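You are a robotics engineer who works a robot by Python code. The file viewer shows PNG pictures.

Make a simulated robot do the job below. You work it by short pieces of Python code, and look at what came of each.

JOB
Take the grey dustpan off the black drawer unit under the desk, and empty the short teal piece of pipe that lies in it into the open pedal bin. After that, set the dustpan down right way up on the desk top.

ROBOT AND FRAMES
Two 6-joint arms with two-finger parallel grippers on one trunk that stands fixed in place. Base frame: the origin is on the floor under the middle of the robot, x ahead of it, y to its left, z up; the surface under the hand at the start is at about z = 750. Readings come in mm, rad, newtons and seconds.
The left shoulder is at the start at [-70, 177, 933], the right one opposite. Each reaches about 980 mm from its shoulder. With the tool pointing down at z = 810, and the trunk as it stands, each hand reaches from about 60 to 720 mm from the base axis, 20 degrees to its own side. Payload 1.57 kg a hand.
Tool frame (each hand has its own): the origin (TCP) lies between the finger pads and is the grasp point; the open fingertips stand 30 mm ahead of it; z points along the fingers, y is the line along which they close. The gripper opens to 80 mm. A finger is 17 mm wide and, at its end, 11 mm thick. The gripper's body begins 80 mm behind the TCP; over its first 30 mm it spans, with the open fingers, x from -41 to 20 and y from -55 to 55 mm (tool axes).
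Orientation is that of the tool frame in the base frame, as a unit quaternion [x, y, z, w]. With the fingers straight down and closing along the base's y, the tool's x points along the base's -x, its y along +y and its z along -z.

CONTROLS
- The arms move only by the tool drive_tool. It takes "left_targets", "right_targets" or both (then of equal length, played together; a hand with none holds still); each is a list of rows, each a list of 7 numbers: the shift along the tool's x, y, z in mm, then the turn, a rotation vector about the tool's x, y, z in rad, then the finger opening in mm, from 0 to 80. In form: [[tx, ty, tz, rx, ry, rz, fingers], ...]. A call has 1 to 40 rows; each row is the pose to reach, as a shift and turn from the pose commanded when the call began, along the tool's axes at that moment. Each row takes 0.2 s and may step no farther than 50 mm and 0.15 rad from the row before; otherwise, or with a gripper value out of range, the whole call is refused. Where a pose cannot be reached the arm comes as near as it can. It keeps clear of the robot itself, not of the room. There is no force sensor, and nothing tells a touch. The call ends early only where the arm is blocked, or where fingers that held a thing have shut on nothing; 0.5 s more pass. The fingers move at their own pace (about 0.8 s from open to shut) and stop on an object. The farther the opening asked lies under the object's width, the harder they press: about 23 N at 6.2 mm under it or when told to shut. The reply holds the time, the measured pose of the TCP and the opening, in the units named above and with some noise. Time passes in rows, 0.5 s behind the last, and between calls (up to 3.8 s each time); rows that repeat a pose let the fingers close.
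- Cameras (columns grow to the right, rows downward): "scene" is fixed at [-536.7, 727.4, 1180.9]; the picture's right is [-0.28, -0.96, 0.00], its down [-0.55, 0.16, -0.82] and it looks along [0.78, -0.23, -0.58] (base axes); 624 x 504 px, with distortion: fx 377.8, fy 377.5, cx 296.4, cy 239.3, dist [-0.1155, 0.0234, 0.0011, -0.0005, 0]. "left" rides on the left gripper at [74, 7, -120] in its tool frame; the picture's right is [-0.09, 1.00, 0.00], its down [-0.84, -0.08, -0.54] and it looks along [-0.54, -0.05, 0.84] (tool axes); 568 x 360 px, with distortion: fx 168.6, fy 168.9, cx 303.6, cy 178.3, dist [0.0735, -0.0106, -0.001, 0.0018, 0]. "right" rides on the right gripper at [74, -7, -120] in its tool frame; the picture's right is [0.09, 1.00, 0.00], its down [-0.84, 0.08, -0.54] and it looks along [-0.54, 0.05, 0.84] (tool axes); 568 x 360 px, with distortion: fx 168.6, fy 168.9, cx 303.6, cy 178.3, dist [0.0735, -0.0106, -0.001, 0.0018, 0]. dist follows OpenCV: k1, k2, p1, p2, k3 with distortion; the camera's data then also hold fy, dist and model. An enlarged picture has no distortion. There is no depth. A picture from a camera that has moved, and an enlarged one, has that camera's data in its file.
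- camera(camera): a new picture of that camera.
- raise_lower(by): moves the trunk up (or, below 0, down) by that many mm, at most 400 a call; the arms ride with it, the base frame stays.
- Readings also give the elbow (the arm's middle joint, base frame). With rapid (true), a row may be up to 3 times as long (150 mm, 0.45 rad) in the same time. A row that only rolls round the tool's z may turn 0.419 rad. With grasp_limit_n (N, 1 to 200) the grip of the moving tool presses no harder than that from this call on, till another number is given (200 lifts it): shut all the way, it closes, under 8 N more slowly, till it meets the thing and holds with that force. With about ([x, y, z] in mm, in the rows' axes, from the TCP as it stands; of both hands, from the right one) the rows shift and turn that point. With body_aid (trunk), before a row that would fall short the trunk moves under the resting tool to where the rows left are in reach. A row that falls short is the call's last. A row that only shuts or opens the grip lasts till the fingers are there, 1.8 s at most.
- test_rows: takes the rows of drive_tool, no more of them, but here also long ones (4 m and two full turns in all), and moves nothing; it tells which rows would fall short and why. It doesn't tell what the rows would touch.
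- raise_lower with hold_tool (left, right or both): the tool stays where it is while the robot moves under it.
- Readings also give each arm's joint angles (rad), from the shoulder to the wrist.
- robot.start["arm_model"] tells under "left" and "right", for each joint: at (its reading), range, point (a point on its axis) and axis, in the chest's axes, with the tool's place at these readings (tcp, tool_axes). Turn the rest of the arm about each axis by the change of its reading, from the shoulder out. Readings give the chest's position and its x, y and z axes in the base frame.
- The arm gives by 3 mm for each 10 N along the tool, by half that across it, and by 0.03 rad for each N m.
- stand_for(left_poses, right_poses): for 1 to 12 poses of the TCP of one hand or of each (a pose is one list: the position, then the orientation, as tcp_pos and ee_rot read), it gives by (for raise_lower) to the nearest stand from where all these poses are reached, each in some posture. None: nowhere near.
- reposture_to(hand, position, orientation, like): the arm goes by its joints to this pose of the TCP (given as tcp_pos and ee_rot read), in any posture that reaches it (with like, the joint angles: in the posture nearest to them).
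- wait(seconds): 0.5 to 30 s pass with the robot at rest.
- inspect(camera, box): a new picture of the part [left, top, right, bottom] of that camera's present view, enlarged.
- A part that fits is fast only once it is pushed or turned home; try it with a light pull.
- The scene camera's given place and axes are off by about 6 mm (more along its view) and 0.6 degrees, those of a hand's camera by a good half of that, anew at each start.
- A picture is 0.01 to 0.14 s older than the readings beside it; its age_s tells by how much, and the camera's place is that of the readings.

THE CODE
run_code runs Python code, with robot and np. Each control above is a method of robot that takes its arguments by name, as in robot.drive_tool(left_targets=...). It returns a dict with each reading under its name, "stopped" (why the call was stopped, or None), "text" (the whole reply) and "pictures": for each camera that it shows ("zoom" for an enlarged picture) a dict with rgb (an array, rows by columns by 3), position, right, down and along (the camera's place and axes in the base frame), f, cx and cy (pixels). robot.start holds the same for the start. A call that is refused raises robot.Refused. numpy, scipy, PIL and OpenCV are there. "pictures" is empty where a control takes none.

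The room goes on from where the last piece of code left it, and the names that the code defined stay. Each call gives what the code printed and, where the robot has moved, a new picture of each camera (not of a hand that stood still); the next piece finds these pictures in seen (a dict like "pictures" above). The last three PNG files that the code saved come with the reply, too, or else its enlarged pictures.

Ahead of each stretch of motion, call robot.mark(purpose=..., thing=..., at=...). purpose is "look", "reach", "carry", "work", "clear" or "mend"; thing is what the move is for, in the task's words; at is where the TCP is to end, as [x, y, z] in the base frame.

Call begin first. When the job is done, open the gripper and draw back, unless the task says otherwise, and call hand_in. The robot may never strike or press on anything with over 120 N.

Request:
begin()

```text
The code runs in /workdir/runs/start0.
time: 0.0
left_tcp_pos: [351.0, 408.7, 982.0]
left_ee_rot: [0.0, 1.0, 0.0, 0.0]
left_width: 80.1
left_joint angles: [0.562, 0.051, 0.0, 1.583, 0.094, 1.422, -0.569]
left_elbow: [5.7, 187.5, 1267.2]
right_tcp_pos: [564.1, 32.0, 1020.2]
right_ee_rot: [0.0, 1.0, 0.0, 0.0]
right_width: 80.1
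right_joint angles: [-0.353, 0.775, 0.0, 1.009, -0.061, 1.405, 0.358]
right_elbow: [194.5, -93.1, 1138.2]
trunk travel left (down, up): [-217.0, 110.0]
chest position: [-99.1, -0.5, 939.7]
chest axes: [[0.9845, 0.0, -0.1754], [0.0, 1.0, 0.0], [0.1754, 0.0, 0.9845]]
at 0 s; pictures: scene, right, left
```

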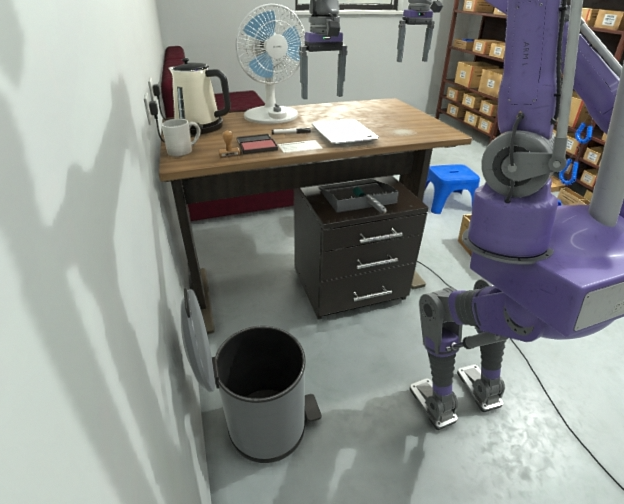

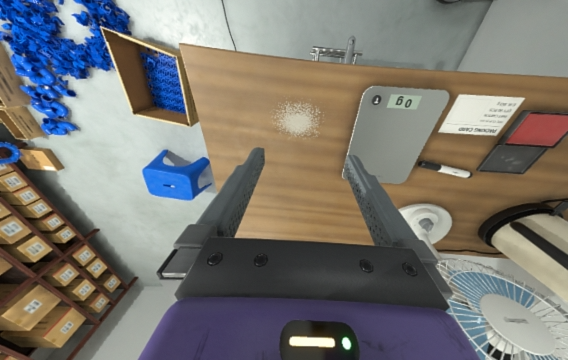

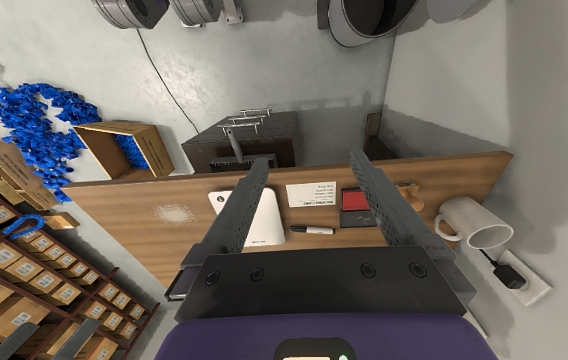

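```python
import json
print({k:(v if k!='pictures' else list(v)) for k,v in robot.start.items()})
for k,p in robot.start['pictures'].items():
    print(k,{a:b for a,b in p.items() if a!='rgb'})
r1=robot.inspect(camera='scene',box=[290,155,440,265])
r2=robot.inspect(camera='left',box=[180,90,310,180])
r3=robot.inspect(camera='scene',box=[160,280,350,480])
```

```text
{'stopped': None, 'text': 'time: 0.0\nleft_tcp_pos: [351.0, 408.7, 982.0]\nleft_ee_rot: [0.0, 1.0, 0.0, 0.0]\nleft_width: 80.1\nleft_joint angles: [0.562, 0.051, 0.0, 1.583, 0.094, 1.422, -0.569]\nleft_elbow: [5.7, 187.5, 1267.2]\nright_tcp_pos: [564.1, 32.0, 1020.2]\nright_ee_rot: [0.0, 1.0, 0.0, 0.0]\nright_width: 80.1\nright_joint angles: [-0.353, 0.775, 0.0, 1.009, -0.061, 1.405, 0.358]\nright_elbow: [194.5, -93.1, 1138.2]\ntrunk travel left (down, up): [-217.0, 110.0]\nchest position: [-99.1, -0.5, 939.7]\nchest axes: [[0.9845, 0.0, -0.1754], [0.0, 1.0, 0.0], [0.1754, 0.0, 0.9845]]', 'time': 0.0, 'left_tcp_pos': [351.0, 408.7, 982.0], 'left_ee_rot': [0.0, 1.0, 0.0, 0.0], 'left_width': 80.1, 'left_joint angles': [0.562, 0.051, 0.0, 1.583, 0.094, 1.422, -0.569], 'left_elbow': [5.7, 187.5, 1267.2], 'right_tcp_pos': [564.1, 32.0, 1020.2], 'right_ee_rot': [0.0, 1.0, 0.0, 0.0], 'right_width': 80.1, 'right_joint angles': [-0.353, 0.775, 0.0, 1.009, -0.061, 1.405, 0.358], 'right_elbow': [194.5, -93.1, 1138.2], 'trunk travel left (down, up)': [-217.0, 110.0], 'chest position': [-99.1, -0.5, 939.7], 'chest axes': [[0.9845, 0.0, -0.1754], [0.0, 1.0, 0.0], [0.1754, 0.0, 0.9845]], 'pictures': ['scene', 'right', 'left'], 'arm_model': {'left': {'at': [0.56182, 0.05114, 0.0, 1.58301, 0.0946, 1.42175, -0.56898], 'range': [[-2.25147, 2.25147], [-0.90757, 1.46608], [0.0, 0.0], [0.48869, 2.9147], [-2.86234, 2.86234], [-2.00713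, 2.00713], [-3.00197, 3.00197]], 'point': [[30.0, 176.6, -161.9], [30.0, 176.6, 0.0], [34.5, 179.4, 102.8], [44.8, 185.9, 342.8], [312.9, 354.7, 338.9], [397.5, 407.9, 338.9], [408.9, 407.9, 274.9]], 'axis': [[0.0, 0.0, 1.0], [0.0, 0.0, 0.0], [0.0, 0.0, 0.0], [0.0, 0.0, 0.0], [-0.8463, -0.5328, 0.0], [-0.5304, 0.8425, -0.0944], [-0.1754, -0.0001, 0.9845]], 'slides': [False, False, False, False, False, False, False], 'tcp': [436.1, 408.0, 122.3], 'tool_axes': [[-0.9845, 0.0001, -0.1754], [0.0, 1.0, 0.0001], [0.1754, 0.0001, -0.9845]]}, 'right': {'at': [-0.35238, 0.77493, 0.0, 1.00793, -0.06161, 1.40499, 0.35744], 'range': [[-2.25147, 2.25147], [-0.90757, 1.46608], [0.0, 0.0], [0.48869, 2.9147], [-2.86234, 2.86234], [-2.00713, 2.00713], [-3.00197, 3.00197]], 'point': [[30.0, -176.6, -161.9], [30.0, -176.6, 0.0], [97.6, -151.7, 73.6], [255.4, -93.7, 245.2], [506.9, -1.2, 414.2], [600.7, 33.3, 414.2], [612.2, 33.3, 350.2]], 'axis': [[0.0, 0.0, -1.0], [0.0, 0.0, 0.0], [0.0, 0.0, 0.0], [0.0, 0.0, 0.0], [0.9386, 0.3451, 0.0], [-0.3444, 0.9368, -0.0615], [0.1758, 0.0, -0.9844]], 'slides': [False, False, False, False, False, False, False], 'tcp': [639.4, 33.3, 197.6], 'tool_axes': [[-0.9844, 0.0, -0.1758], [0.0, 1.0, 0.0], [0.1758, 0.0, -0.9844]]}}}
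scene {'position': array([-536.7,  727.4, 1180.9]), 'right': array([-0.2786, -0.9604,  0.    ]), 'down': array([-0.5542,  0.1608, -0.8167]), 'along': array([ 0.7844, -0.2275, -0.5771]), 'f': 377.8, 'cx': 296.4, 'cy': 239.3, 'fy': 377.5, 'dist': array([-0.1155,  0.0234,  0.0011, -0.0005,  0.    ]), 'model': 'radial', 'age_s': 0.087}
right {'position': array([ 491.3,   25.6, 1141.5]), 'right': array([-9.250e-02,  9.958e-01, -7.000e-04]), 'down': array([0.836 , 0.0781, 0.5431]), 'along': array([ 0.5408,  0.0496, -0.8397]), 'f': 168.6, 'cx': 303.6, 'cy': 178.3, 'fy': 168.9, 'dist': array([ 0.0735, -0.0106, -0.001 ,  0.0018,  0.    ]), 'model': 'radial', 'age_s': 0.094}
left {'position': array([ 276.8,  414.9, 1102.4]), 'right': array([ 9.120e-02,  9.958e-01, -1.000e-04]), 'down': array([ 0.837 , -0.0766,  0.5419]), 'along': array([ 0.5396, -0.0495, -0.8405]), 'f': 168.6, 'cx': 303.6, 'cy': 178.3, 'fy': 168.9, 'dist': array([ 0.0735, -0.0106, -0.001 ,  0.0018,  0.    ]), 'model': 'radial', 'age_s': 0.09}
at 0 s; pictures: 002_zoom.png, 003_zoom.png, 004_zoom.png
```

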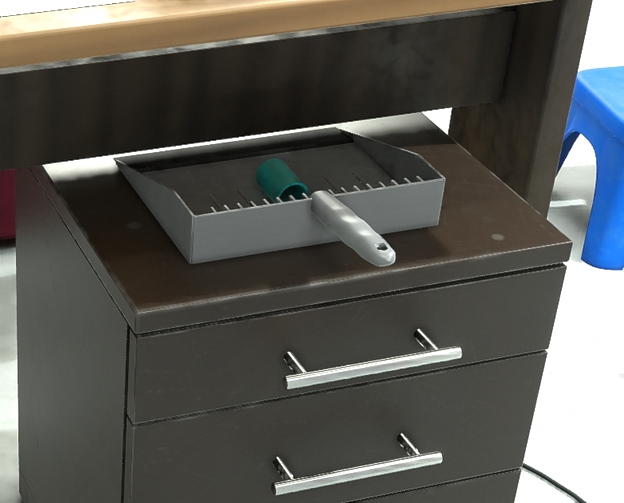

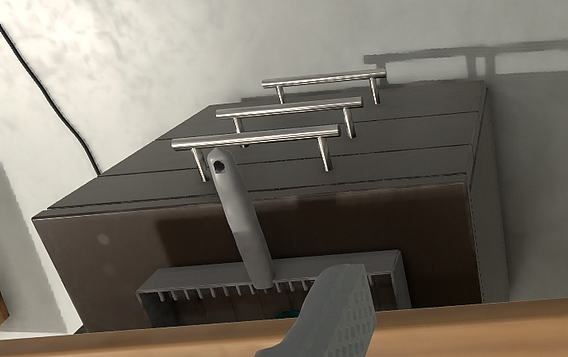

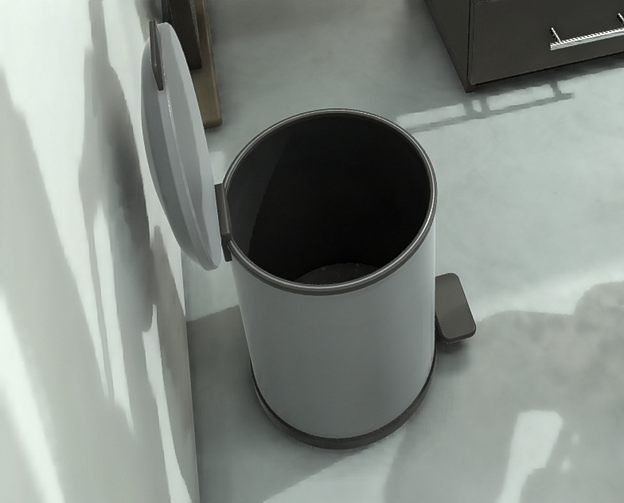

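```python
import cv2
from PIL import Image
from scipy.spatial.transform import Rotation as Rot
def ray(p,uv):
    u,v=uv
    if 'dist' in p and p['dist'] is not None and np.any(p['dist']):
        K=np.array([[p['f'],0,p['cx']],[0,p.get('fy',p['f']),p['cy']],[0,0,1]])
        x,y=cv2.undistortPointsIter(np.array([[[u,v]]],float),K,np.array(p['dist']),None,None,(3,100,1e-9))[0,0]
    else:
        x=(u-p['cx'])/p['f'];y=(v-p['cy'])/p.get('fy',p['f'])
    d=x*np.array(p['right'])+y*np.array(p['down'])+np.array(p['along'])
    return np.array(p['position'],float),d/np.linalg.norm(d)
def atz(p,uv,z):
    o,d=ray(p,uv);return o+d*(z-o[2])/d[2]
def tri(*obs):
    A=np.zeros((3,3));b=np.zeros(3);R=[]
    for p,uv in obs:
        o,d=ray(p,uv);M=np.eye(3)-np.outer(d,d);A+=M;b+=M@o;R.append((o,d))
    X=np.linalg.solve(A,b)
    return X.round(1),[round(float(np.linalg.norm(np.cross(X-o,d))),1) for o,d in R]
def proj(p,X):
    X=np.atleast_2d(np.array(X,float))-np.array(p['position'])
    c=np.stack([X@np.array(p['right']),X@np.array(p['down']),X@np.array(p['along'])],1)
    K=np.array([[p['f'],0,p['cx']],[0,p.get('fy',p['f']),p['cy']],[0,0,1]])
    d=np.array(p['dist'],float) if p.get('dist') is not None else np.zeros(5)
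    return cv2.projectPoints(c,np.zeros(3),np.zeros(3),K,d)[0][:,0]
np.set_printoptions(suppress=True,precision=3)
Z1=r1['pictures']['zoom'];Z2=r2['pictures']['zoom'];Z3=r3['pictures']['zoom']
for z in (Z1,Z2,Z3): print({a:b for a,b in z.items() if a!='rgb'},z['rgb'].shape)
S0=robot.start['pictures']['scene'];L0=robot.start['pictures']['left'];R0=robot.start['pictures']['right']
print('hole',tri((Z1,(381,246)),(Z2,(219,167))))
print('unit corner R',tri((Z1,(572,241)),(Z2,(32,218))))
print('unit corner L',tri((Z1,(135,315)),(Z2,(466,182))))
print('pan back top R',tri((Z1,(445,178)),(Z2,(136,291))))
print('pan back top L',tri((Z1,(192,216)),(Z2,(394,270))))
print('pan back bot R',tri((Z1,(439,224)),(Z2,(156,268))))
print('pan back bot L',tri((Z1,(191,264)),(Z2,(401,249))))
print('handle root',tri((Z1,(320,194)),(Z2,(263,287))))
r4=robot.inspect(camera='scene',box=[312,170,412,225])
r5=robot.inspect(camera='right',box=[300,25,380,75])
r6=robot.inspect(camera='left',box=[205,115,285,175])
```

```text
{'position': array([-536.7,  727.4, 1180.9]), 'right': array([-0.279, -0.96 ,  0.   ]), 'down': array([-0.554,  0.161, -0.817]), 'along': array([ 0.784, -0.228, -0.577]), 'f': 1535.6, 'cx': 26.2, 'cy': 374.1, 'age_s': 0.087} (503, 624, 3)
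{'position': array([ 276.8,  414.9, 1102.4]), 'right': array([ 0.091,  0.996, -0.   ]), 'down': array([ 0.837, -0.077,  0.542]), 'along': array([ 0.54 , -0.05 , -0.841]), 'f': 684.2, 'cx': 514.3, 'cy': 350.4, 'age_s': 0.09} (357, 568, 3)
{'position': array([-536.7,  727.4, 1180.9]), 'right': array([-0.279, -0.96 ,  0.   ]), 'down': array([-0.554,  0.161, -0.817]), 'along': array([ 0.784, -0.228, -0.577]), 'f': 883.7, 'cx': 415.5, 'cy': -95.6, 'age_s': 0.087} (503, 624, 3)
hole (array([434.4, 146. , 535.3]), [4.8, 4.8])
unit corner R (array([484.6, -79.8, 474.3]), [4.3, 4.3])
unit corner L (array([485.2, 343. , 473.6]), [7.3, 7.3])
pan back top R (array([549.3,  21.1, 520.8]), [4.3, 4.3])
pan back top L (array([546.5, 270.6, 523.9]), [6.8, 6.8])
pan back bot R (array([547.6,  20.2, 474. ]), [4.4, 4.4])
pan back bot L (array([546.9, 269.2, 475. ]), [7.8, 7.8])
handle root (array([555.9, 142.8, 520.1]), [5.2, 5.2])
at 0 s; pictures: 005_zoom.png, 006_zoom.png, 007_zoom.png
```

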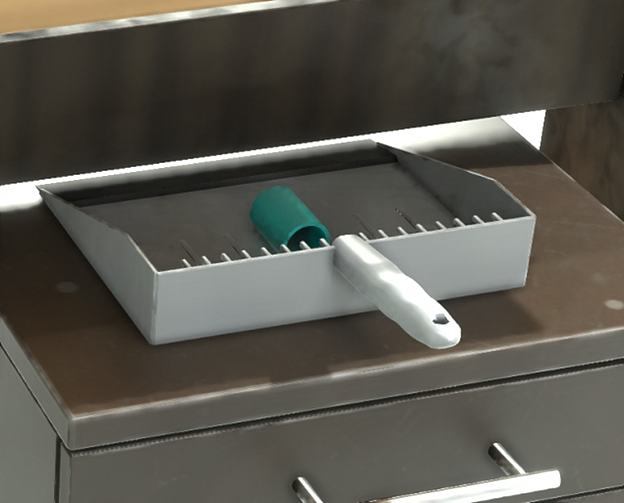

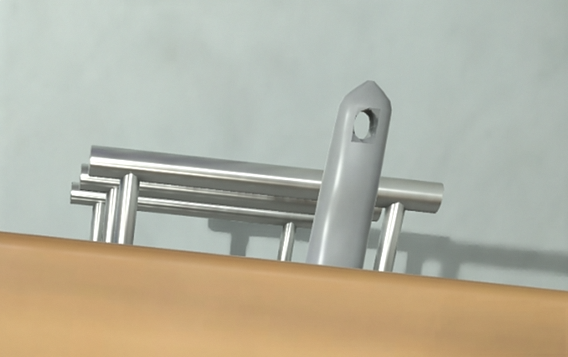

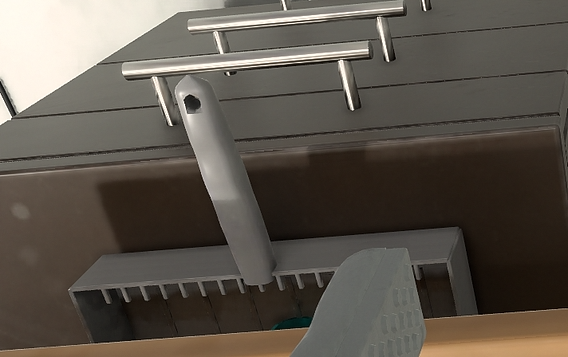

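```python
Z4=r4['pictures']['zoom'];Z5=r5['pictures']['zoom'];Z6=r6['pictures']['zoom']
print('hole',tri((Z4,(440,319)),(Z5,(365,125)),(Z6,(193,103))), tri((Z5,(365,125)),(Z6,(193,103))))
print('bar end R',tri((Z1,(461,353)),(Z5,(91,158)),(Z6,(123,70))),tri((Z5,(91,158)),(Z6,(123,70))))
print('bar end L',tri((Z1,(287,383)),(Z5,(442,198)),(Z6,(371,49))),tri((Z5,(442,198)),(Z6,(371,49))))
Z7=robot.inspect(camera='scene',box=[280,80,490,170])['pictures']['zoom']
Z8=robot.inspect(camera='right',box=[160,20,480,260])['pictures']['zoom']
Z9=robot.inspect(camera='left',box=[300,0,480,90])['pictures']['zoom']
```

```text
hole (array([430.9, 149.1, 538.9]), [5.9, 1.5, 5.1]) (array([432.2, 151.8, 538. ]), [2.2, 2.2])
bar end R (array([441. ,  48.3, 407.2]), [7.1, 2.9, 4.7]) (array([442.6,  51.8, 408.1]), [1.4, 1.4])
bar end L (array([441.1, 218.4, 409.1]), [9.1, 2.4, 7.0]) (array([443.3, 222.6, 407.6]), [2.5, 2.5])
at 0 s; pictures: 008_zoom.png, 009_zoom.png, 010_zoom.png
```

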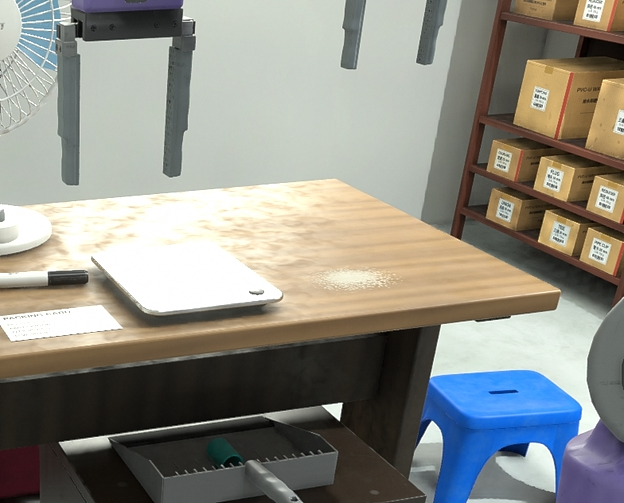

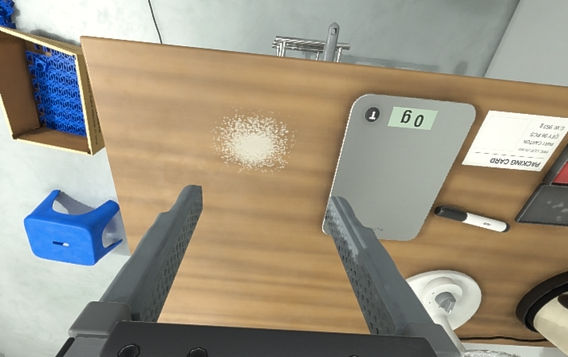

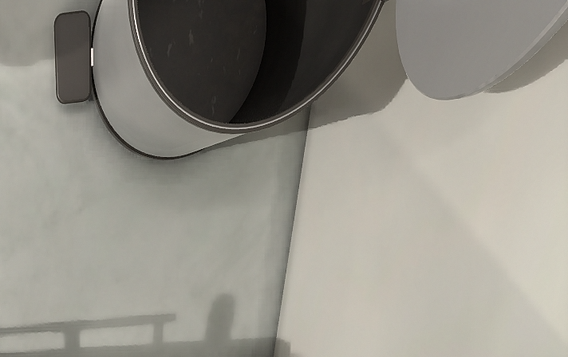

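```python
Z10=robot.inspect(camera='scene',box=[140,80,350,210])['pictures']['zoom']
Z11=robot.inspect(camera='left',box=[50,150,300,310])['pictures']['zoom']
Z12=robot.inspect(camera='left',box=[270,100,540,270])['pictures']['zoom']
```

```text
at 0 s; pictures: 011_zoom.png, 012_zoom.png, 013_zoom.png
```

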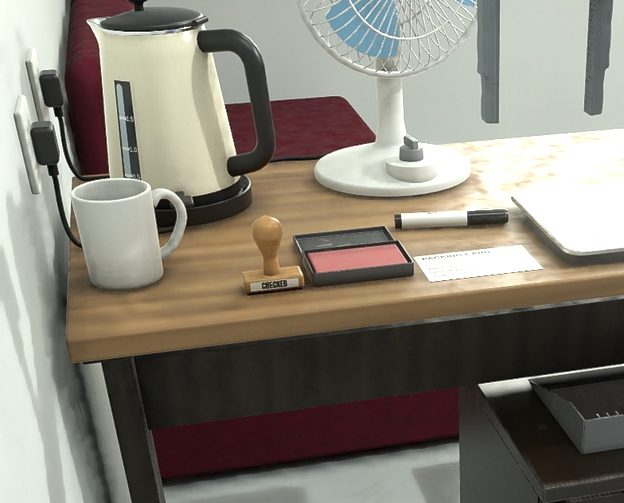

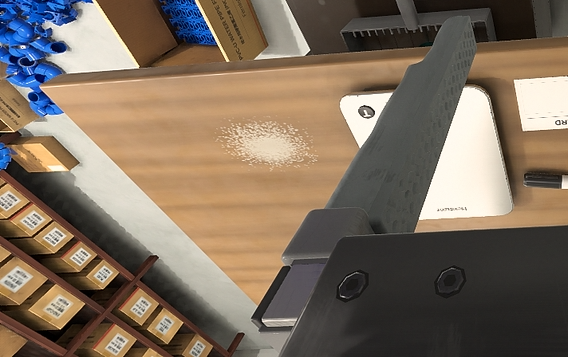

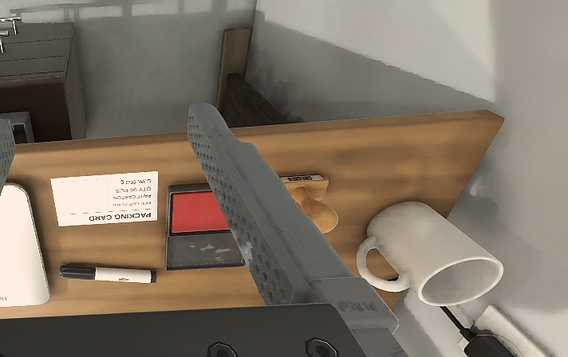

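```python
print('desk FR corner',tri((Z7,(560,291)),(Z8,(80,37)),(Z11,(41,86))))
print('desk FL corner',tri((Z10,(68,343)),(Z12,(504,118))))
print('T button',tri((Z7,(257,291)),(Z8,(373,115)),(Z11,(366,112))))
print('patch',tri((Z7,(355,279)),(Z8,(253,143)),(Z11,(267,145))))
print('card',tri((Z10,(543,268)),(Z8,(488,111)),(Z12,(50,177))))
print('card2',tri((Z10,(429,281)),(Z12,(157,173))))
for n,p,uv in [('BR corner',Z7,(336,179)),('FR',Z7,(560,291)),('FR',Z8,(80,37)),('edge R',Z8,(134,268)),('edge F',Z8,(333,64)),('patch l',Z8,(213,143)),('patch r',Z8,(296,143)),('patch t',Z8,(253,108)),('patch b',Z8,(253,176)),('scale',Z8,(352,97)),('scale',Z8,(322,230)),('scale',Z8,(478,108)),('scale',Z8,(415,240)),('fan',Z8,(403,280)),('fan',Z7,(52,230))]:
    print(n,atz(p,uv,750))
print('pan lip L',atz(Z4,(37,186),475),'R',atz(Z4,(376,141),475))
print('pan back bottom',atz(Z4,(154,344),475),atz(Z4,(526,286),475))
print('pipe',atz(Z4,(308,243),492),atz(Z4,(272,205),492))
# bin rim
pts=[(223,188),(240,150),(280,122),(335,110),(385,120),(420,150),(436,192),(425,232),(390,268),(325,288),(270,277),(238,250)]
ptsL=[(128,0),(135,45),(160,95),(200,123),(235,130),(280,120),(320,92),(360,45),(383,5)]
def circ(P):
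    P=np.array(P)[:,:2];A=np.c_[2*P,np.ones(len(P))];s=np.linalg.lstsq(A,(P**2).sum(1),rcond=None)[0];r=np.sqrt(s[2]+s[0]**2+s[1]**2);return s[:2],r,np.std(np.linalg.norm(P-s[:2],axis=1))
for z in (300,340,380,400,420,440,460):
    print(z,circ([atz(Z3,q,z) for q in pts]),circ([atz(Z9,q,z) for q in ptsL]))
print('bottom',circ([atz(Z3,q,0) for q in [(250,375),(262,410),(290,436),(335,449),(380,440),(415,412),(434,375)]]))
print('bottomL',circ([atz(Z9,q,0) for q in [(100,5),(92,40),(94,95),(115,135),(150,156),(185,157)]]))
Z13=robot.inspect(camera='right',box=[262,95,332,145])['pictures']['zoom']
Z14=robot.inspect(camera='scene',box=[370,110,440,160])['pictures']['zoom']
```

```text
desk FR corner (array([ 485.4, -204.1,  736.4]), [1.2, 0.8, 1.0])
desk FL corner (array([480.5, 834.6, 742. ]), [11.2, 11.2])
T button (array([535.5, 174.5, 760.6]), [6.7, 3.5, 4.2])
patch (array([592. ,  15.9, 739.8]), [7.5, 4.5, 4.6])
card (array([518. , 341.5, 741.7]), [6.6, 2.1, 4.9])
card2 (array([525. , 467.9, 738.7]), [7.4, 7.4])
BR corner [ 966.318 -168.891  750.   ]
FR [ 453.86  -176.814  750.   ]
FR [ 485.4   -195.526  750.   ]
edge R [ 848.953 -193.622  750.   ]
edge F [484.082 113.501 750.   ]
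patch l [595.414 -37.671 750.   ]
patch r [584.199  82.835 750.   ]
patch t [543.642  17.032 750.   ]
patch b [640.169  24.066 750.   ]
scale [518.089 147.532 750.   ]
scale [728.431 152.869 750.   ]
scale [515.291 321.945 750.   ]
scale [733.883 325.34  750.   ]
fan [830.672 341.089 750.   ]
fan [840.397 321.304 750.   ]
pan lip L [755.558 261.478 475.   ] R [754.036  17.45  475.   ]
pan back bottom [545.685 260.424 475.   ] [546.381  16.443 475.   ]
pipe [605.746 136.686 492.   ] [658.155 137.862 492.   ]
300 (array([125.889, 642.437]), np.float64(125.38322613416726), np.float64(1.6295145953300259)) (array([ 88.854, 677.654]), np.float64(132.69824510689168), np.float64(0.7735014281529944))
340 (array([ 95.802, 646.295]), np.float64(119.68981139314123), np.float64(1.5555214249211209)) (array([ 98.223, 664.556]), np.float64(126.08317805281156), np.float64(0.7349420349245286))
380 (array([ 65.715, 650.153]), np.float64(113.99639665212021), np.float64(1.4815282545122554)) (array([107.592, 651.458]), np.float64(119.46811099872073), np.float64(0.6963826416960932))
400 (array([ 50.672, 652.082]), np.float64(111.14968928161001), np.float64(1.4445316693078258)) (array([112.277, 644.908]), np.float64(116.16057747166553), np.float64(0.6771029450819098))
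420 (array([ 35.628, 654.011]), np.float64(108.30298191109803), np.float64(1.4075350841033643)) (array([116.961, 638.359]), np.float64(112.85304394461421), np.float64(0.6578232484677224))
440 (array([ 20.585, 655.94 ]), np.float64(105.4562745405908), np.float64(1.370538498898937)) (array([121.646, 631.81 ]), np.float64(109.54551041755784), np.float64(0.6385435518535287))
460 (array([  5.541, 657.869]), np.float64(102.60956717007818), np.float64(1.3335419136945095)) (array([126.33 , 625.261]), np.float64(106.23797689050222), np.float64(0.6192638552394117))
bottom (array([ 95.752, 645.086]), np.float64(126.88605852623718), np.float64(0.4590754435775268))
bottomL (array([101.936, 668.732]), np.float64(124.85971345603485), np.float64(0.9193968110011879))
at 0 s; pictures: 014_zoom.png, 015_zoom.png
```

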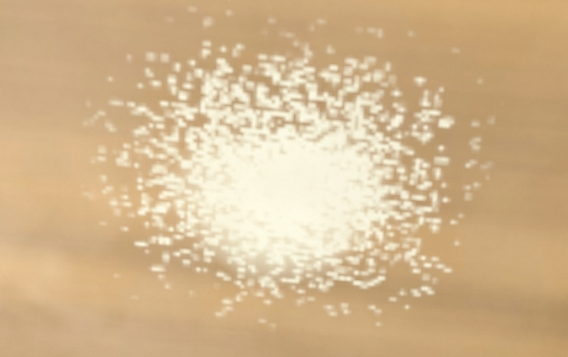

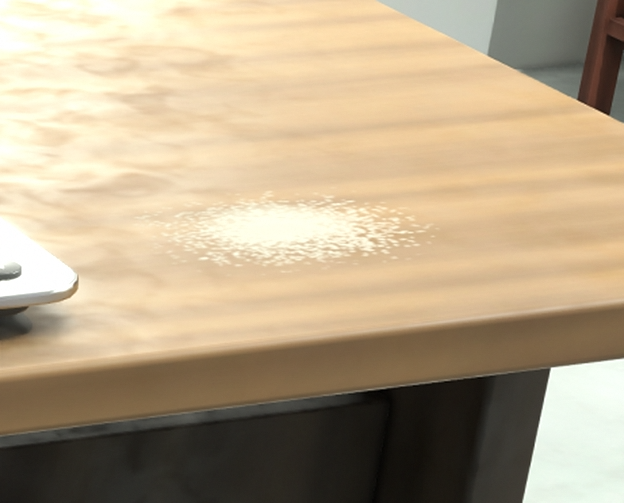

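```python
def Rt(yaw,pitch):
    y,p=np.radians([yaw,pitch]);z=np.array([np.cos(p)*np.cos(y),np.cos(p)*np.sin(y),-np.sin(p)]);yy=np.array([-np.sin(y),np.cos(y),0])
    return Rot.from_matrix(np.c_[np.cross(yy,z),yy,z])
def pose(P,R): return [float(a) for a in list(P)+list(R.as_quat())]
def atx(p,uv,x):
    o,d=ray(p,uv);return o+d*(x-o[0])/d[0]
for x in (520,540,560): print('apron',atx(Z1,(300,130),x),atx(Z1,(500,102),x),atx(Z10,(150,430),x))
print('leg',atz(Z12,(224,30),30),atz(Z12,(250,30),30))
for gp in (30,40,50):
    g=pose([495,148,528],Rt(0,gp));pre=pose([440,148,570],Rt(0,gp))
    print(gp,'grasp',robot.stand_for(left_poses=[g])['text'],'| pre',robot.stand_for(left_poses=[pre])['text'])
    for P,yaw,t in [([300,330,560],30,0),([60,400,620],70,0),([30,470,600],70,40),([30,470,650],70,40),([97,460,620],90,40),([230,510,610],135,40),([600,-35,797],0,0)]:
        print('  ',P,yaw,t,robot.stand_for(left_poses=[pose(P,Rt(yaw,gp+t))])['text'])
Z15=robot.inspect(camera='scene',box=[380,120,624,440])['pictures']['zoom']
```

```text
apron [520.    182.495 606.489] [520.     -5.22  607.365] [520.    771.747 604.967]
apron [540.    172.181 595.617] [540.    -19.086 596.51 ] [540.    772.587 594.067]
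apron [560.    161.868 584.746] [560.    -32.952 585.655] [560.    773.426 583.166]
leg [546.75  775.549  30.   ] [553.491 849.169  30.   ]
30 grasp by: -200.0 | pre by: -200.0
   [300, 330, 560] 30 0 by: None
   [60, 400, 620] 70 0 by: None
   [30, 470, 600] 70 40 by: -200.0
   [30, 470, 650] 70 40 by: -100.0
   [97, 460, 620] 90 40 by: -100.0
   [230, 510, 610] 135 40 by: 0.0
   [600, -35, 797] 0 0 by: 0.0
40 grasp by: -100.0 | pre by: -200.0
   [300, 330, 560] 30 0 by: None
   [60, 400, 620] 70 0 by: None
   [30, 470, 600] 70 40 by: -200.0
   [30, 470, 650] 70 40 by: -100.0
   [97, 460, 620] 90 40 by: -100.0
   [230, 510, 610] 135 40 by: 0.0
   [600, -35, 797] 0 0 by: 0.0
50 grasp by: -100.0 | pre by: -100.0
   [300, 330, 560] 30 0 by: -200.0
   [60, 400, 620] 70 0 by: None
   [30, 470, 600] 70 40 by: -100.0
   [30, 470, 650] 70 40 by: -100.0
   [97, 460, 620] 90 40 by: -100.0
   [230, 510, 610] 135 40 by: 0.0
   [600, -35, 797] 0 0 by: 0.0
at 0 s; pictures: scene, 043_zoom.png
```

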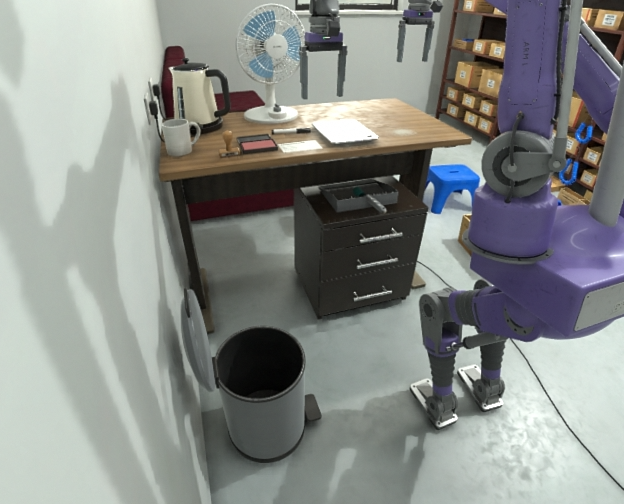

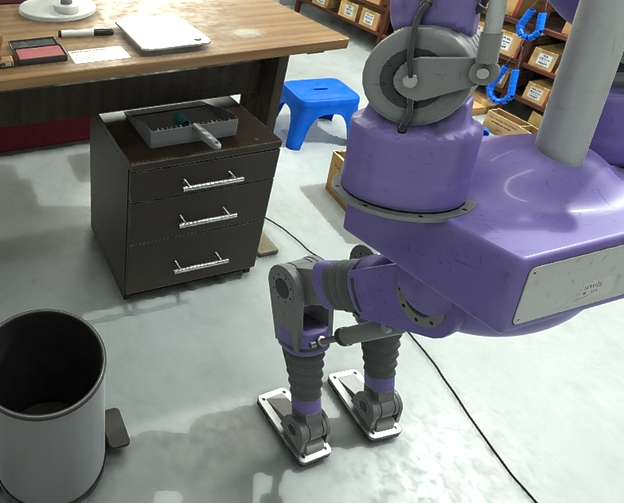

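```python
cur={'left':(np.array(robot.start['left_tcp_pos']),Rot.from_quat(robot.start['left_ee_rot'])),'right':(np.array(robot.start['right_tcp_pos']),Rot.from_quat(robot.start['right_ee_rot']))}
def rows(hand,path):
    P0,R0_=cur[hand]
    return [[float(a) for a in list(R0_.inv().apply(np.array(P,float)-P0))+list((R0_.inv()*R).as_rotvec())+[w]] for P,R,w in path]
CH=np.array(robot.start['chest position']);CA=np.array(robot.start['chest axes'])
def ik(hand,P,R):
    z=R.as_matrix()[:,2];W=CA@(np.array(P,float)-220*z-CH)-np.array([30,176.6 if hand=='left' else -176.6,0])
    q1=np.arctan2(W[1],W[0]);r=np.hypot(W[0],W[1])-100;d=np.hypot(r,W[2]);a=np.arctan2(r,W[2]);L1,L2=343.25,316.8
    if d>L1+L2: return None
    q2=a-np.arccos((L1**2+d*d-L2**2)/(2*L1*d));q4=a+np.arccos((L2**2+d*d-L1**2)/(2*L2*d))
    zc=Rot.from_euler('z',-q1).apply(CA@z)
    return np.array([q1,q2,q4,np.arctan2(zc[1],-zc[2]),np.arccos(zc[0])])
print(ik('right',*cur['right']),ik('left',*cur['left']))
for gp in (35,45):
  for yawp in (110,125):
    d=np.array([np.cos(np.radians(yawp)),np.sin(np.radians(yawp)),0])
    B=np.array([97,655,0])
    way=[([400,90,850],0,70),([400,140,650],0,gp+5),([495,148,528],0,gp),([495,148,555],0,gp),([400,200,560],15,gp),([300,280,570],45,gp),([240,370,580],85,gp),(B-270*d+[0,0,590],yawp,gp),(B-200*d+[0,0,590],yawp,gp+40),([250,350,700],90,gp),([280,250,850],70,gp),([450,80,850],30,gp),([600,-35,797],0,gp)]
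    print('---',gp,yawp)
    for P,y,p in way: print(np.round(P),y,p,ik('right',P,Rt(y,p)))
    print(robot.test_rows(right_targets=rows('right',[(P,Rt(y,p),40) for P,y,p in way]))['text'])
```

```text
[ 0.351  0.755  1.033 -0.061  1.405] [ 0.565  0.052  1.588 -0.095  1.422]
--- 35 110
[400  90 850] 0 70 [ 0.629  0.213  2.05  -0.329  1.153]
[400 140 650] 0 40 [ 0.779  0.886  2.868 -0.885  0.906]
[495 148 528] 0 35 [ 0.65   1.305  2.801 -0.917  0.764]
[495 148 555] 0 35 [ 0.655  1.229  2.787 -0.92   0.768]
[400 200 560] 15 35 [ 0.779  1.212  2.987 -0.832  0.685]
[300 280 570] 45 35 [ 0.866  1.2    3.101 -0.286  0.504]
[240 370 580] 85 35 [0.84  1.17  2.894 0.647 0.764]
[189. 401. 590.] 110 35 [0.858 1.174 2.738 0.803 1.084]
[165. 467. 590.] 110 75 [1.137 1.184 2.315 0.029 1.313]
[250 350 700] 90 35 [0.805 0.809 2.708 0.72  0.85 ]
[280 250 850] 70 35 [0.751 0.22  2.447 0.535 0.643]
[450  80 850] 30 35 [0.445 0.209 2.387 0.059 0.457]
[600 -35 797] 0 35 [ 0.286  0.539  2.338 -0.546  0.515]
right hand would fall short: row 5, 6, 7, 8, 9 (row 5: joint 3 at its end (1 is at the shoulder); short by 36.0 mm and 0.087 rad; another posture of the arm reaches the last pose; with body_aid the robot looks for a place from which the rows are in reach)
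--- 35 125
[400  90 850] 0 70 [ 0.629  0.213  2.05  -0.329  1.153]
[400 140 650] 0 40 [ 0.779  0.886  2.868 -0.885  0.906]
[495 148 528] 0 35 [ 0.65   1.305  2.801 -0.917  0.764]
[495 148 555] 0 35 [ 0.655  1.229  2.787 -0.92   0.768]
[400 200 560] 15 35 [ 0.779  1.212  2.987 -0.832  0.685]
[300 280 570] 45 35 [ 0.866  1.2    3.101 -0.286  0.504]
[240 370 580] 85 35 [0.84  1.17  2.894 0.647 0.764]
[252. 434. 590.] 125 35 [0.793 1.309 2.379 0.845 1.345]
[212. 491. 590.] 125 75 [1.08  1.316 2.105 0.081 1.372]
[250 350 700] 90 35 [0.805 0.809 2.708 0.72  0.85 ]
[280 250 850] 70 35 [0.751 0.22  2.447 0.535 0.643]
[450  80 850] 30 35 [0.445 0.209 2.387 0.059 0.457]
[600 -35 797] 0 35 [ 0.286  0.539  2.338 -0.546  0.515]
right hand would fall short: row 5, 6, 7, 8 (row 5: joint 3 at its end (1 is at the shoulder); short by 36.0 mm and 0.087 rad; another posture of the arm reaches the last pose; with body_aid the robot looks for a place from which the rows are in reach)
--- 45 110
[400  90 850] 0 70 [ 0.629  0.213  2.05  -0.329  1.153]
[400 140 650] 0 50 [ 0.746  0.809  2.756 -0.682  0.972]
[495 148 528] 0 45 [ 0.629  1.232  2.723 -0.701  0.846]
[495 148 555] 0 45 [ 0.634  1.156  2.703 -0.704  0.849]
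[400 200 560] 15 45 [ 0.762  1.126  2.893 -0.627  0.792]
[300 280 570] 45 45 [ 0.871  1.108  2.994 -0.241  0.677]
[240 370 580] 85 45 [0.877 1.101 2.807 0.423 0.85 ]
[189. 401. 590.] 110 45 [0.904 1.113 2.676 0.596 1.102]
[165. 467. 590.] 110 85 [ 1.178  1.244  2.218 -0.104  1.439]
[250 350 700] 90 45 [0.847 0.751 2.606 0.495 0.912]
[280 250 850] 70 45 [0.788 0.187 2.318 0.313 0.758]
[450  80 850] 30 45 [ 0.455  0.182  2.254 -0.003  0.629]
[600 -35 797] 0 45 [ 0.275  0.516  2.216 -0.372  0.661]
right hand would fall short: row 6, 7 (row 6: joint 3 at its end (1 is at the shoulder); short by 104.0 mm and 0.436 rad; another posture of the arm reaches the last pose; with body_aid the robot looks for a place from which the rows are in reach)
--- 45 125
[400  90 850] 0 70 [ 0.629  0.213  2.05  -0.329  1.153]
[400 140 650] 0 50 [ 0.746  0.809  2.756 -0.682  0.972]
[495 148 528] 0 45 [ 0.629  1.232  2.723 -0.701  0.846]
[495 148 555] 0 45 [ 0.634  1.156  2.703 -0.704  0.849]
[400 200 560] 15 45 [ 0.762  1.126  2.893 -0.627  0.792]
[300 280 570] 45 45 [ 0.871  1.108  2.994 -0.241  0.677]
[240 370 580] 85 45 [0.877 1.101 2.807 0.423 0.85 ]
[252. 434. 590.] 125 45 [0.835 1.251 2.347 0.658 1.323]
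[212. 491. 590.] 125 85 [ 1.128  1.379  2.02  -0.083  1.452]
[250 350 700] 90 45 [0.847 0.751 2.606 0.495 0.912]
[280 250 850] 70 45 [0.788 0.187 2.318 0.313 0.758]
[450  80 850] 30 45 [ 0.455  0.182  2.254 -0.003  0.629]
[600 -35 797] 0 45 [ 0.275  0.516  2.216 -0.372  0.661]
right hand would fall short: row 6, 7 (row 6: joint 3 at its end (1 is at the shoulder); short by 104.0 mm and 0.436 rad; another posture of the arm reaches the last pose; with body_aid the robot looks for a place from which the rows are in reach)
at 0 s; pictures: scene
```

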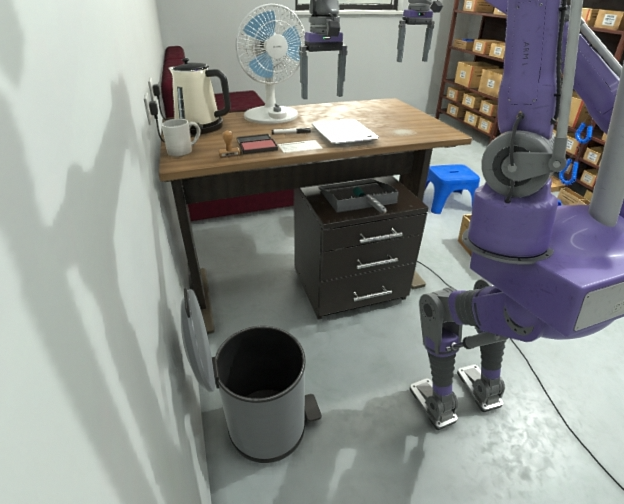

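```python
from scipy.interpolate import PchipInterpolator, CubicSpline
def spline(way,vmax=40,wmax=0.11,ramp=3,kind='pchip',Rf=None):
    """way: rows [x,y,z,yaw,pitch,width]; returns list of (P,R,w) with eased timing"""
    Rf=Rf or Rt
    W=np.array(way,float)
    seg=np.maximum(np.linalg.norm(np.diff(W[:,:3],axis=0),axis=1)/vmax,np.radians(np.linalg.norm(np.diff(W[:,3:5],axis=0),axis=1))/wmax)
    s=np.r_[0,np.cumsum(seg)]
    f=PchipInterpolator(s,W) if kind=='pchip' else CubicSpline(s,W,bc_type='natural')
    ss=np.linspace(0,s[-1],800);D=f(ss)
    c=np.r_[0,np.cumsum(np.maximum(np.linalg.norm(np.diff(D[:,:3],axis=0),axis=1)/vmax,np.radians(np.linalg.norm(np.diff(D[:,3:5],axis=0),axis=1))/wmax))]
    n=1
    while True:
        i=np.arange(n);v=np.minimum(1,np.minimum(i+1,n-i)/(ramp+1))
        if v.sum()>=c[-1]: break
        n+=1
    Q=f(np.interp(np.cumsum(v)/v.sum()*c[-1],c,ss))
    return [(q[:3],Rf(q[3],q[4]),float(np.clip(q[5],0,80))) for q in Q],Q
def go(path,hand='right',**k):
    r=robot.drive_tool(**{hand+'_targets':rows(hand,path)},**k)
    if r['stopped'] is None: cur[hand]=(np.array(path[-1][0],float),path[-1][1])
    print(r['text']);return r
GP=37
app,Q=spline([[564,32,1020,0,90,80],[450,85,870,0,70,72],[402,130,720,0,52,62],[418,148,615,0,41,56]],vmax=45,kind='cubic',ramp=2)
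for q,(P,R,w) in zip(Q,app): print(q.round(0),ik('right',P,R))
print(robot.test_rows(right_targets=rows('right',app))['text'])
way=[[495,148,528,0,GP,0],[490,152,556,0,GP,0],[425,255,565,18,GP,0],[335,355,578,50,GP,0],[255,400,590,85,GP,0],[200,410,600,113,GP,0]]
car,Qc=spline(way,vmax=35,wmax=.09)
for q,(P,R,w) in zip(Qc,car): print(q.round(0),ik('right',P,R))
print(robot.test_rows(right_targets=rows('right',[app[5],app[-1]]+car))['text'])
```

```text
[ 555.   36. 1010.    0.   89.   80.] [ 0.364  0.642  1.168 -0.073  1.383]
[537.  43. 989.   0.  86.  79.] [ 0.392  0.515  1.334 -0.097  1.339]
[511.  54. 957.   0.  81.  77.] [ 0.436  0.395  1.521 -0.142  1.277]
[486.  66. 924.   0.  77.  75.] [ 0.484  0.32   1.684 -0.195  1.218]
[463.  78. 891.   0.  73.  73.] [ 0.535  0.28   1.841 -0.259  1.163]
[442.  90. 855.   0.  68.  71.] [ 0.588  0.276  1.999 -0.333  1.115]
[424. 102. 819.   0.  64.  69.] [ 0.64   0.312  2.165 -0.417  1.073]
[411. 114. 780.   0.  59.  66.] [ 0.688  0.392  2.337 -0.508  1.036]
[403. 125. 739.   0.  54.  63.] [ 0.725  0.513  2.507 -0.601  1.003]
[403. 135. 698.   0.  50.  61.] [ 0.747  0.664  2.658 -0.689  0.969]
[409. 142. 656.   0.  45.  58.] [ 0.754  0.827  2.775 -0.772  0.932]
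[415. 146. 629.   0.  42.  57.] [ 0.753  0.936  2.834 -0.825  0.906]
[418. 148. 615.   0.  41.  56.] [ 0.752  0.991  2.858 -0.852  0.894]
every row is in reach
[494. 148. 537.   0.  37.   0.] [ 0.65   1.264  2.784 -0.873  0.781]
[491. 151. 554.   0.  37.   0.] [ 0.66   1.217  2.777 -0.88   0.789]
[477. 171. 560.   2.  37.   0.] [ 0.696  1.202  2.784 -0.879  0.789]
[459. 201. 562.   7.  37.   0.] [ 0.738  1.202  2.793 -0.854  0.762]
[442. 229. 563.  12.  37.   0.] [ 0.773  1.204  2.799 -0.818  0.729]
[426. 253. 565.  18.  37.   0.] [ 0.802  1.204  2.806 -0.772  0.695]
[410. 274. 567.  23.  37.   0.] [ 0.825  1.2    2.814 -0.713  0.659]
[395. 294. 569.  28.  37.   0.] [ 0.845  1.196  2.82  -0.641  0.625]
[380. 311. 571.  33.  37.   0.] [ 0.86   1.192  2.824 -0.555  0.593]
[366. 327. 574.  38.  37.   0.] [ 0.871  1.188  2.826 -0.453  0.566]
[352. 341. 576.  43.  37.   0.] [ 0.879  1.183  2.827 -0.335  0.546]
[339. 352. 577.  49.  37.   0.] [ 0.883  1.178  2.828 -0.204  0.536]
[326. 362. 579.  54.  37.   0.] [ 0.884  1.172  2.829 -0.064  0.536]
[313. 370. 581.  59.  37.   0.] [0.883 1.167 2.826 0.074 0.549]
[301. 378. 583.  64.  37.   0.] [0.881 1.162 2.82  0.203 0.573]
[289. 385. 585.  69.  37.   0.] [0.879 1.158 2.811 0.32  0.609]
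[278. 391. 586.  74.  37.   0.] [0.875 1.154 2.8   0.422 0.653]
[267. 396. 588.  79.  37.   0.] [0.871 1.151 2.787 0.507 0.706]
[256. 400. 590.  85.  37.   0.] [0.867 1.148 2.772 0.578 0.764]
[245. 403. 592.  90.  37.   0.] [0.863 1.146 2.756 0.636 0.827]
[235. 405. 594.  95.  37.   0.] [0.86  1.145 2.736 0.682 0.893]
[224. 407. 595. 100.  37.   0.] [0.858 1.145 2.714 0.718 0.96 ]
[214. 409. 597. 105.  37.   0.] [0.857 1.147 2.689 0.746 1.029]
[207. 410. 599. 109.  37.   0.] [0.857 1.149 2.67  0.762 1.081]
[202. 410. 600. 112.  37.   0.] [0.857 1.15  2.657 0.771 1.116]
[200. 410. 600. 113.  37.   0.] [0.857 1.151 2.651 0.775 1.133]
every row is in reach
at 0 s; pictures: scene
```

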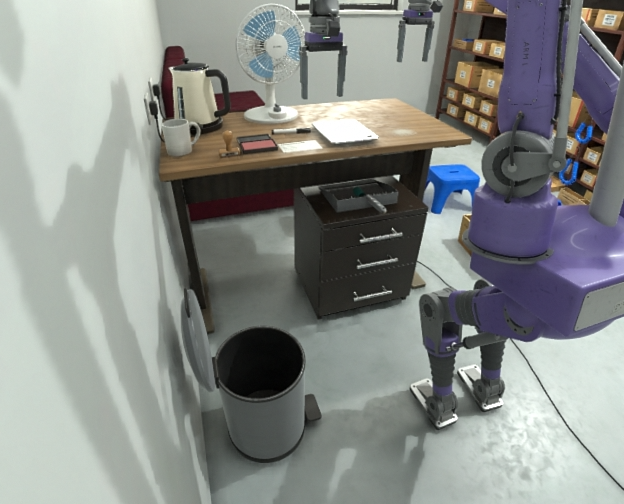

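```python
robot.mark(purpose='reach',thing='grey dustpan',at=[418,148,615])
ra=go(app)
A1=robot.inspect(camera='right',box=[200,130,420,340])['pictures']['zoom']
A2=robot.inspect(camera='scene',box=[310,120,470,240])['pictures']['zoom']
A3=robot.inspect(camera='left',box=[185,100,285,175])['pictures']['zoom']
```

```text
time: 3.2
left_tcp_pos: [350.9, 408.6, 982.1]
left_ee_rot: [0.0, 1.0, 0.0, 0.0]
left_width: 80.1
left_joint angles: [0.562, 0.051, 0.0, 1.583, 0.094, 1.422, -0.569]
left_elbow: [5.7, 187.5, 1267.2]
right_tcp_pos: [418.4, 149.8, 614.4]
right_ee_rot: [-0.001, 0.91, -0.002, 0.415]
right_width: 55.1
right_joint angles: [-0.752, 0.988, 0.0, 2.852, -0.853, 0.895, 1.066]
right_elbow: [168.8, 17.4, 1083.5]
right joints allow a turn about the tool's z of: [1.92, -4.014]
trunk travel left (down, up): [-217.0, 110.0]
chest position: [-99.1, -0.5, 939.7]
chest axes: [[0.9845, 0.0, -0.1753], [0.0, 1.0, 0.0], [0.1753, 0.0, 0.9845]]
at 3 s; pictures: scene, right, 054_zoom.png, 055_zoom.png, 056_zoom.png
```

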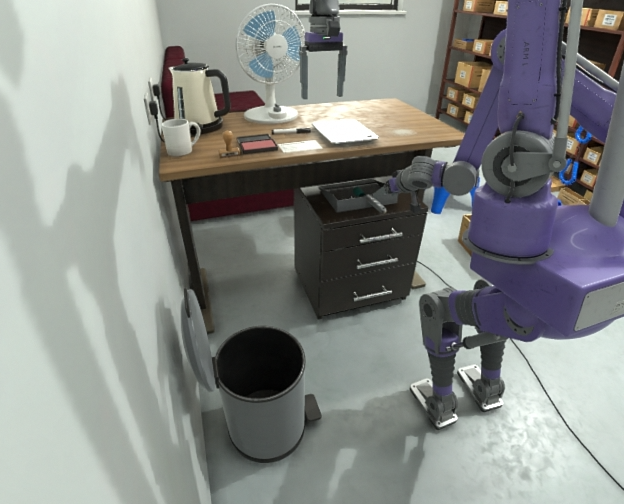

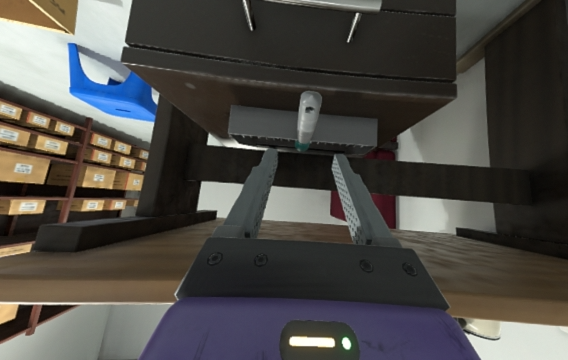

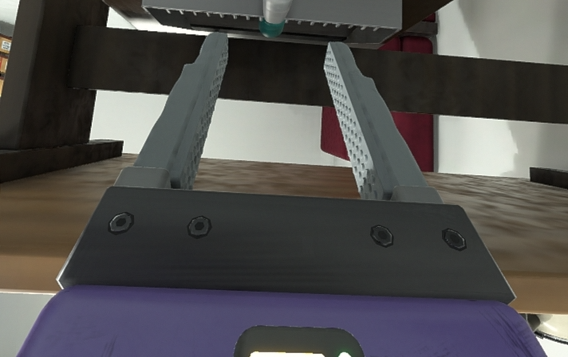

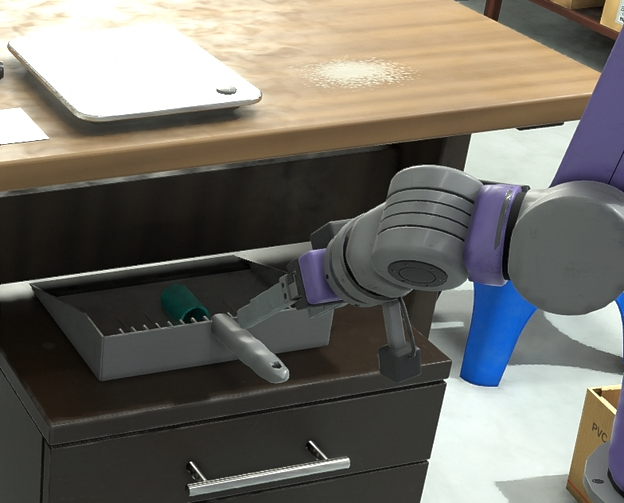

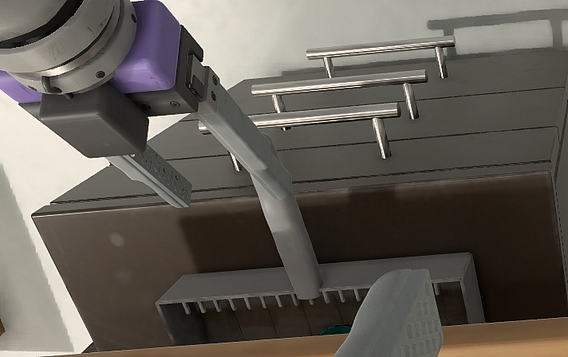

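```python
R1=seen['right']
A4=robot.inspect(camera='right',box=[220,75,390,170])['pictures']['zoom']
A5=robot.inspect(camera='right',box=[265,85,350,160])['pictures']['zoom']
```

```text
at 3 s; pictures: 058_zoom.png, 059_zoom.png
```

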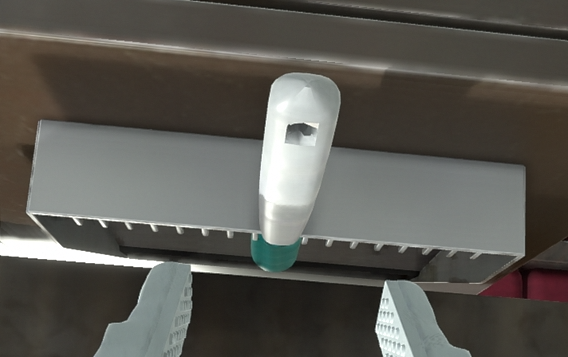

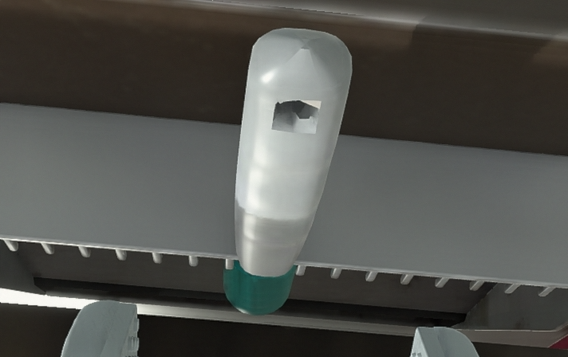

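```python
# small bundle adjustment over the three cameras' mounts
obs={
'hole':[('s',Z4,(440,319)),('r',Z5,(365,125)),('l',Z6,(193,103)),('r',A5,(297,116))],
'btR':[('s',Z4,(535,215)),('l',Z6,(69,290)),('r',A4,(26,212))],
'btL':[('s',Z4,(157,274)),('l',Z6,(449,260)),('r',A4,(525,255))],
'bbR':[('s',Z4,(526,286)),('l',Z6,(102,255)),('r',A4,(39,120))],
'bbL':[('s',Z4,(154,344)),('l',Z6,(459,227)),('r',A4,(525,165))],
'lipR':[('s',Z4,(376,141)),('r',A4,(64,249))],
'lipL':[('s',Z4,(37,186)),('r',A4,(485,285))],
'root':[('s',Z4,(343,235)),('l',Z6,(260,285)),('r',A5,(266,276))],
'barR':[('s',Z1,(461,353)),('r',Z5,(91,158)),('l',Z6,(123,70))],
'barL':[('s',Z1,(287,383)),('r',Z5,(442,198)),('l',Z6,(371,49))],
'uR':[('s',Z1,(572,241)),('l',Z2,(32,218)),('r',R1,(121,60))],
'uL':[('s',Z1,(135,315)),('l',Z2,(466,182)),('r',R1,(457,96))],
'dFR':[('s',Z7,(560,291)),('r',Z8,(80,37)),('l',Z11,(41,86))],
'T':[('s',Z7,(257,291)),('r',Z8,(373,115)),('l',Z11,(366,112))],
'patch':[('s',Z7,(355,279)),('r',Z8,(253,145)),('l',Z11,(267,145))],
'card':[('s',Z10,(543,268)),('r',Z8,(488,111)),('l',Z12,(50,177))],
'card2':[('s',Z10,(429,281)),('l',Z12,(157,173))],
'card3':[('s',Z10,(522,245)),('r',Z8,(463,164)),('l',Z12,(58,226))],
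'dFL':[('s',Z10,(68,343)),('l',Z12,(504,118))],
}
from scipy.optimize import least_squares
def corr(p,c):
    M=np.c_[p['right'],p['down'],p['along']];q=dict(p)
    q['position']=np.array(p['position'])+M@c[:3];M2=M@Rot.from_rotvec(c[3:]).as_matrix()
    q['right'],q['down'],q['along']=M2.T;return q
names=list(obs);X0=np.array([tri(*[(p,uv) for _,p,uv in obs[n]])[0] for n in names])
def res(v):
    C={'s':v[:6],'l':v[6:12],'r':v[12:18]};X=v[18:].reshape(-1,3);r=[]
    for n,x in zip(names,X):
        for c,p,uv in obs[n]:
            r+=list((proj(corr(p,C[c]),x)[0]-uv)/1.5)
    r+=list(C['s']/[5,5,8,.008,.008,.008])+list(C['l']/[2.5,2.5,4,.005,.005,.005])+list(C['r']/[2.5,2.5,4,.005,.005,.005])
    return np.array(r)
sol=least_squares(res,np.r_[np.zeros(18),X0.ravel()],x_scale='jac',loss='soft_l1')
CC={'s':sol.x[:6],'l':sol.x[6:12],'r':sol.x[12:18]};print(CC,np.sqrt(np.mean(sol.fun**2)))
PT=dict(zip(names,sol.x[18:].reshape(-1,3)))
for n in names: print(n,PT[n].round(1))
a5=corr(A5,CC['r']);z6=corr(Z6,CC['l']);z4=corr(Z4,CC['s']);z5=corr(Z5,CC['r'])
print('tip',tri((a5,(305,48)),(z5,(370,81)),(z6,(187,77))))
print('kink',tri((a5,(275,218)),(z6,(226,196))))
for uv,z in [((250,60),530),((352,68),530),((238,170),528),((328,180),528),((235,215),522),((311,222),522),((238,258),513),((296,264),513)]: print(uv,atz(a5,uv,z))
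for uv in [(338,120),(390,125),(308,260),(363,266)]: print(uv,atz(z5,uv,528))
def aty(p,uv,y):
    o,d=ray(p,uv);return o+d*(y-o[1])/d[1]
for uv in [(195,100),(209,145),(226,185),(241,228),(256,270)]: print('axis',aty(z6,uv,PT['hole'][1]))
for uv in [(440,328),(410,303),(385,281),(352,255)]: print('axis s',aty(z4,uv,PT['hole'][1]))
r1c=corr(R1,CC['r']);z1=corr(Z1,CC['s'])
for x in (700,720,740,760,780): print('rail',x,atx(z1,(300,130),x),atx(r1c,(400,161),x),atx(z1,(300,35),x),atx(r1c,(400,196),x))
```

```text
{'s': array([-4.442,  0.844, -5.385,  0.009, -0.006,  0.006]), 'l': array([-1.14 ,  0.358,  1.309,  0.   , -0.003, -0.005]), 'r': array([ 0.111,  0.609, -0.124,  0.   ,  0.001,  0.009])} 2.8581346456124104
hole [432.5 153.5 549.2]
btR [545.6  32.4 536.6]
btL [544.6 274.9 537.1]
bbR [543.5  33.3 490.3]
bbL [543.8 274.3 490.4]
lipR [1020.3 -113.6  348.4]
lipL [666.4 306.  536.2]
root [551.4 154.5 539.9]
barR [442.3  54.8 419.3]
barL [443.3 222.9 419.2]
uR [482.5 -67.7 488.6]
uL [484.1 347.8 486.2]
dFR [ 484.3 -194.1  745.8]
T [536.3 177.7 767.5]
patch [593.   20.3 747.5]
card [520.2 343.7 747.9]
card2 [523.  471.  748.3]
card3 [594.3 343.7 749.6]
dFL [483.3 839.2 745.8]
tip (array([419. , 153. , 543.6]), [0.3, 0.6, 0.4])
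kink (array([489. , 153.7, 545.8]), [0.7, 0.7])
(250, 60) [445.142 143.348 530.   ]
(352, 68) [444.467 165.626 530.   ]
(238, 170) [500.182 142.231 528.   ]
(328, 180) [501.348 168.123 528.   ]
(235, 215) [544.48 142.12 522.  ]
(311, 222) [544.804 168.001 522.   ]
(238, 258) [607.26  144.383 513.   ]
(296, 264) [608.533 168.699 513.   ]
(338, 120) [429.619 146.062 528.   ]
(390, 125) [429.408 166.797 528.   ]
(308, 260) [475.821 143.84  528.   ]
(363, 266) [475.926 166.946 528.   ]
axis [432.231 153.499 543.544]
axis [458.075 153.499 544.286]
axis [484.426 153.499 539.249]
axis [512.717 153.499 537.782]
axis [542.137 153.499 535.798]
axis s [432.496 153.499 542.954]
axis s [467.951 153.499 539.323]
axis s [498.98  153.499 536.832]
axis s [541.474 153.499 531.592]
rail 700 [700.    102.944 523.15 ] [700.    412.196 514.085] [700.    112.943 622.148] [700.    410.733 604.539]
rail 720 [720.     92.783 512.504] [720.    424.983 508.169] [720.    102.943 613.098] [720.    423.451 602.924]
rail 740 [740.     82.621 501.857] [740.    437.77  502.253] [740.     92.943 604.048] [740.    436.168 601.309]
rail 760 [760.     72.46  491.211] [760.    450.557 496.337] [760.     82.943 594.998] [760.    448.886 599.693]
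rail 780 [780.     62.299 480.564] [780.    463.344 490.422] [780.     72.942 585.948] [780.    461.604 598.078]
at 3 s; pictures: none, as the robot has not moved
```

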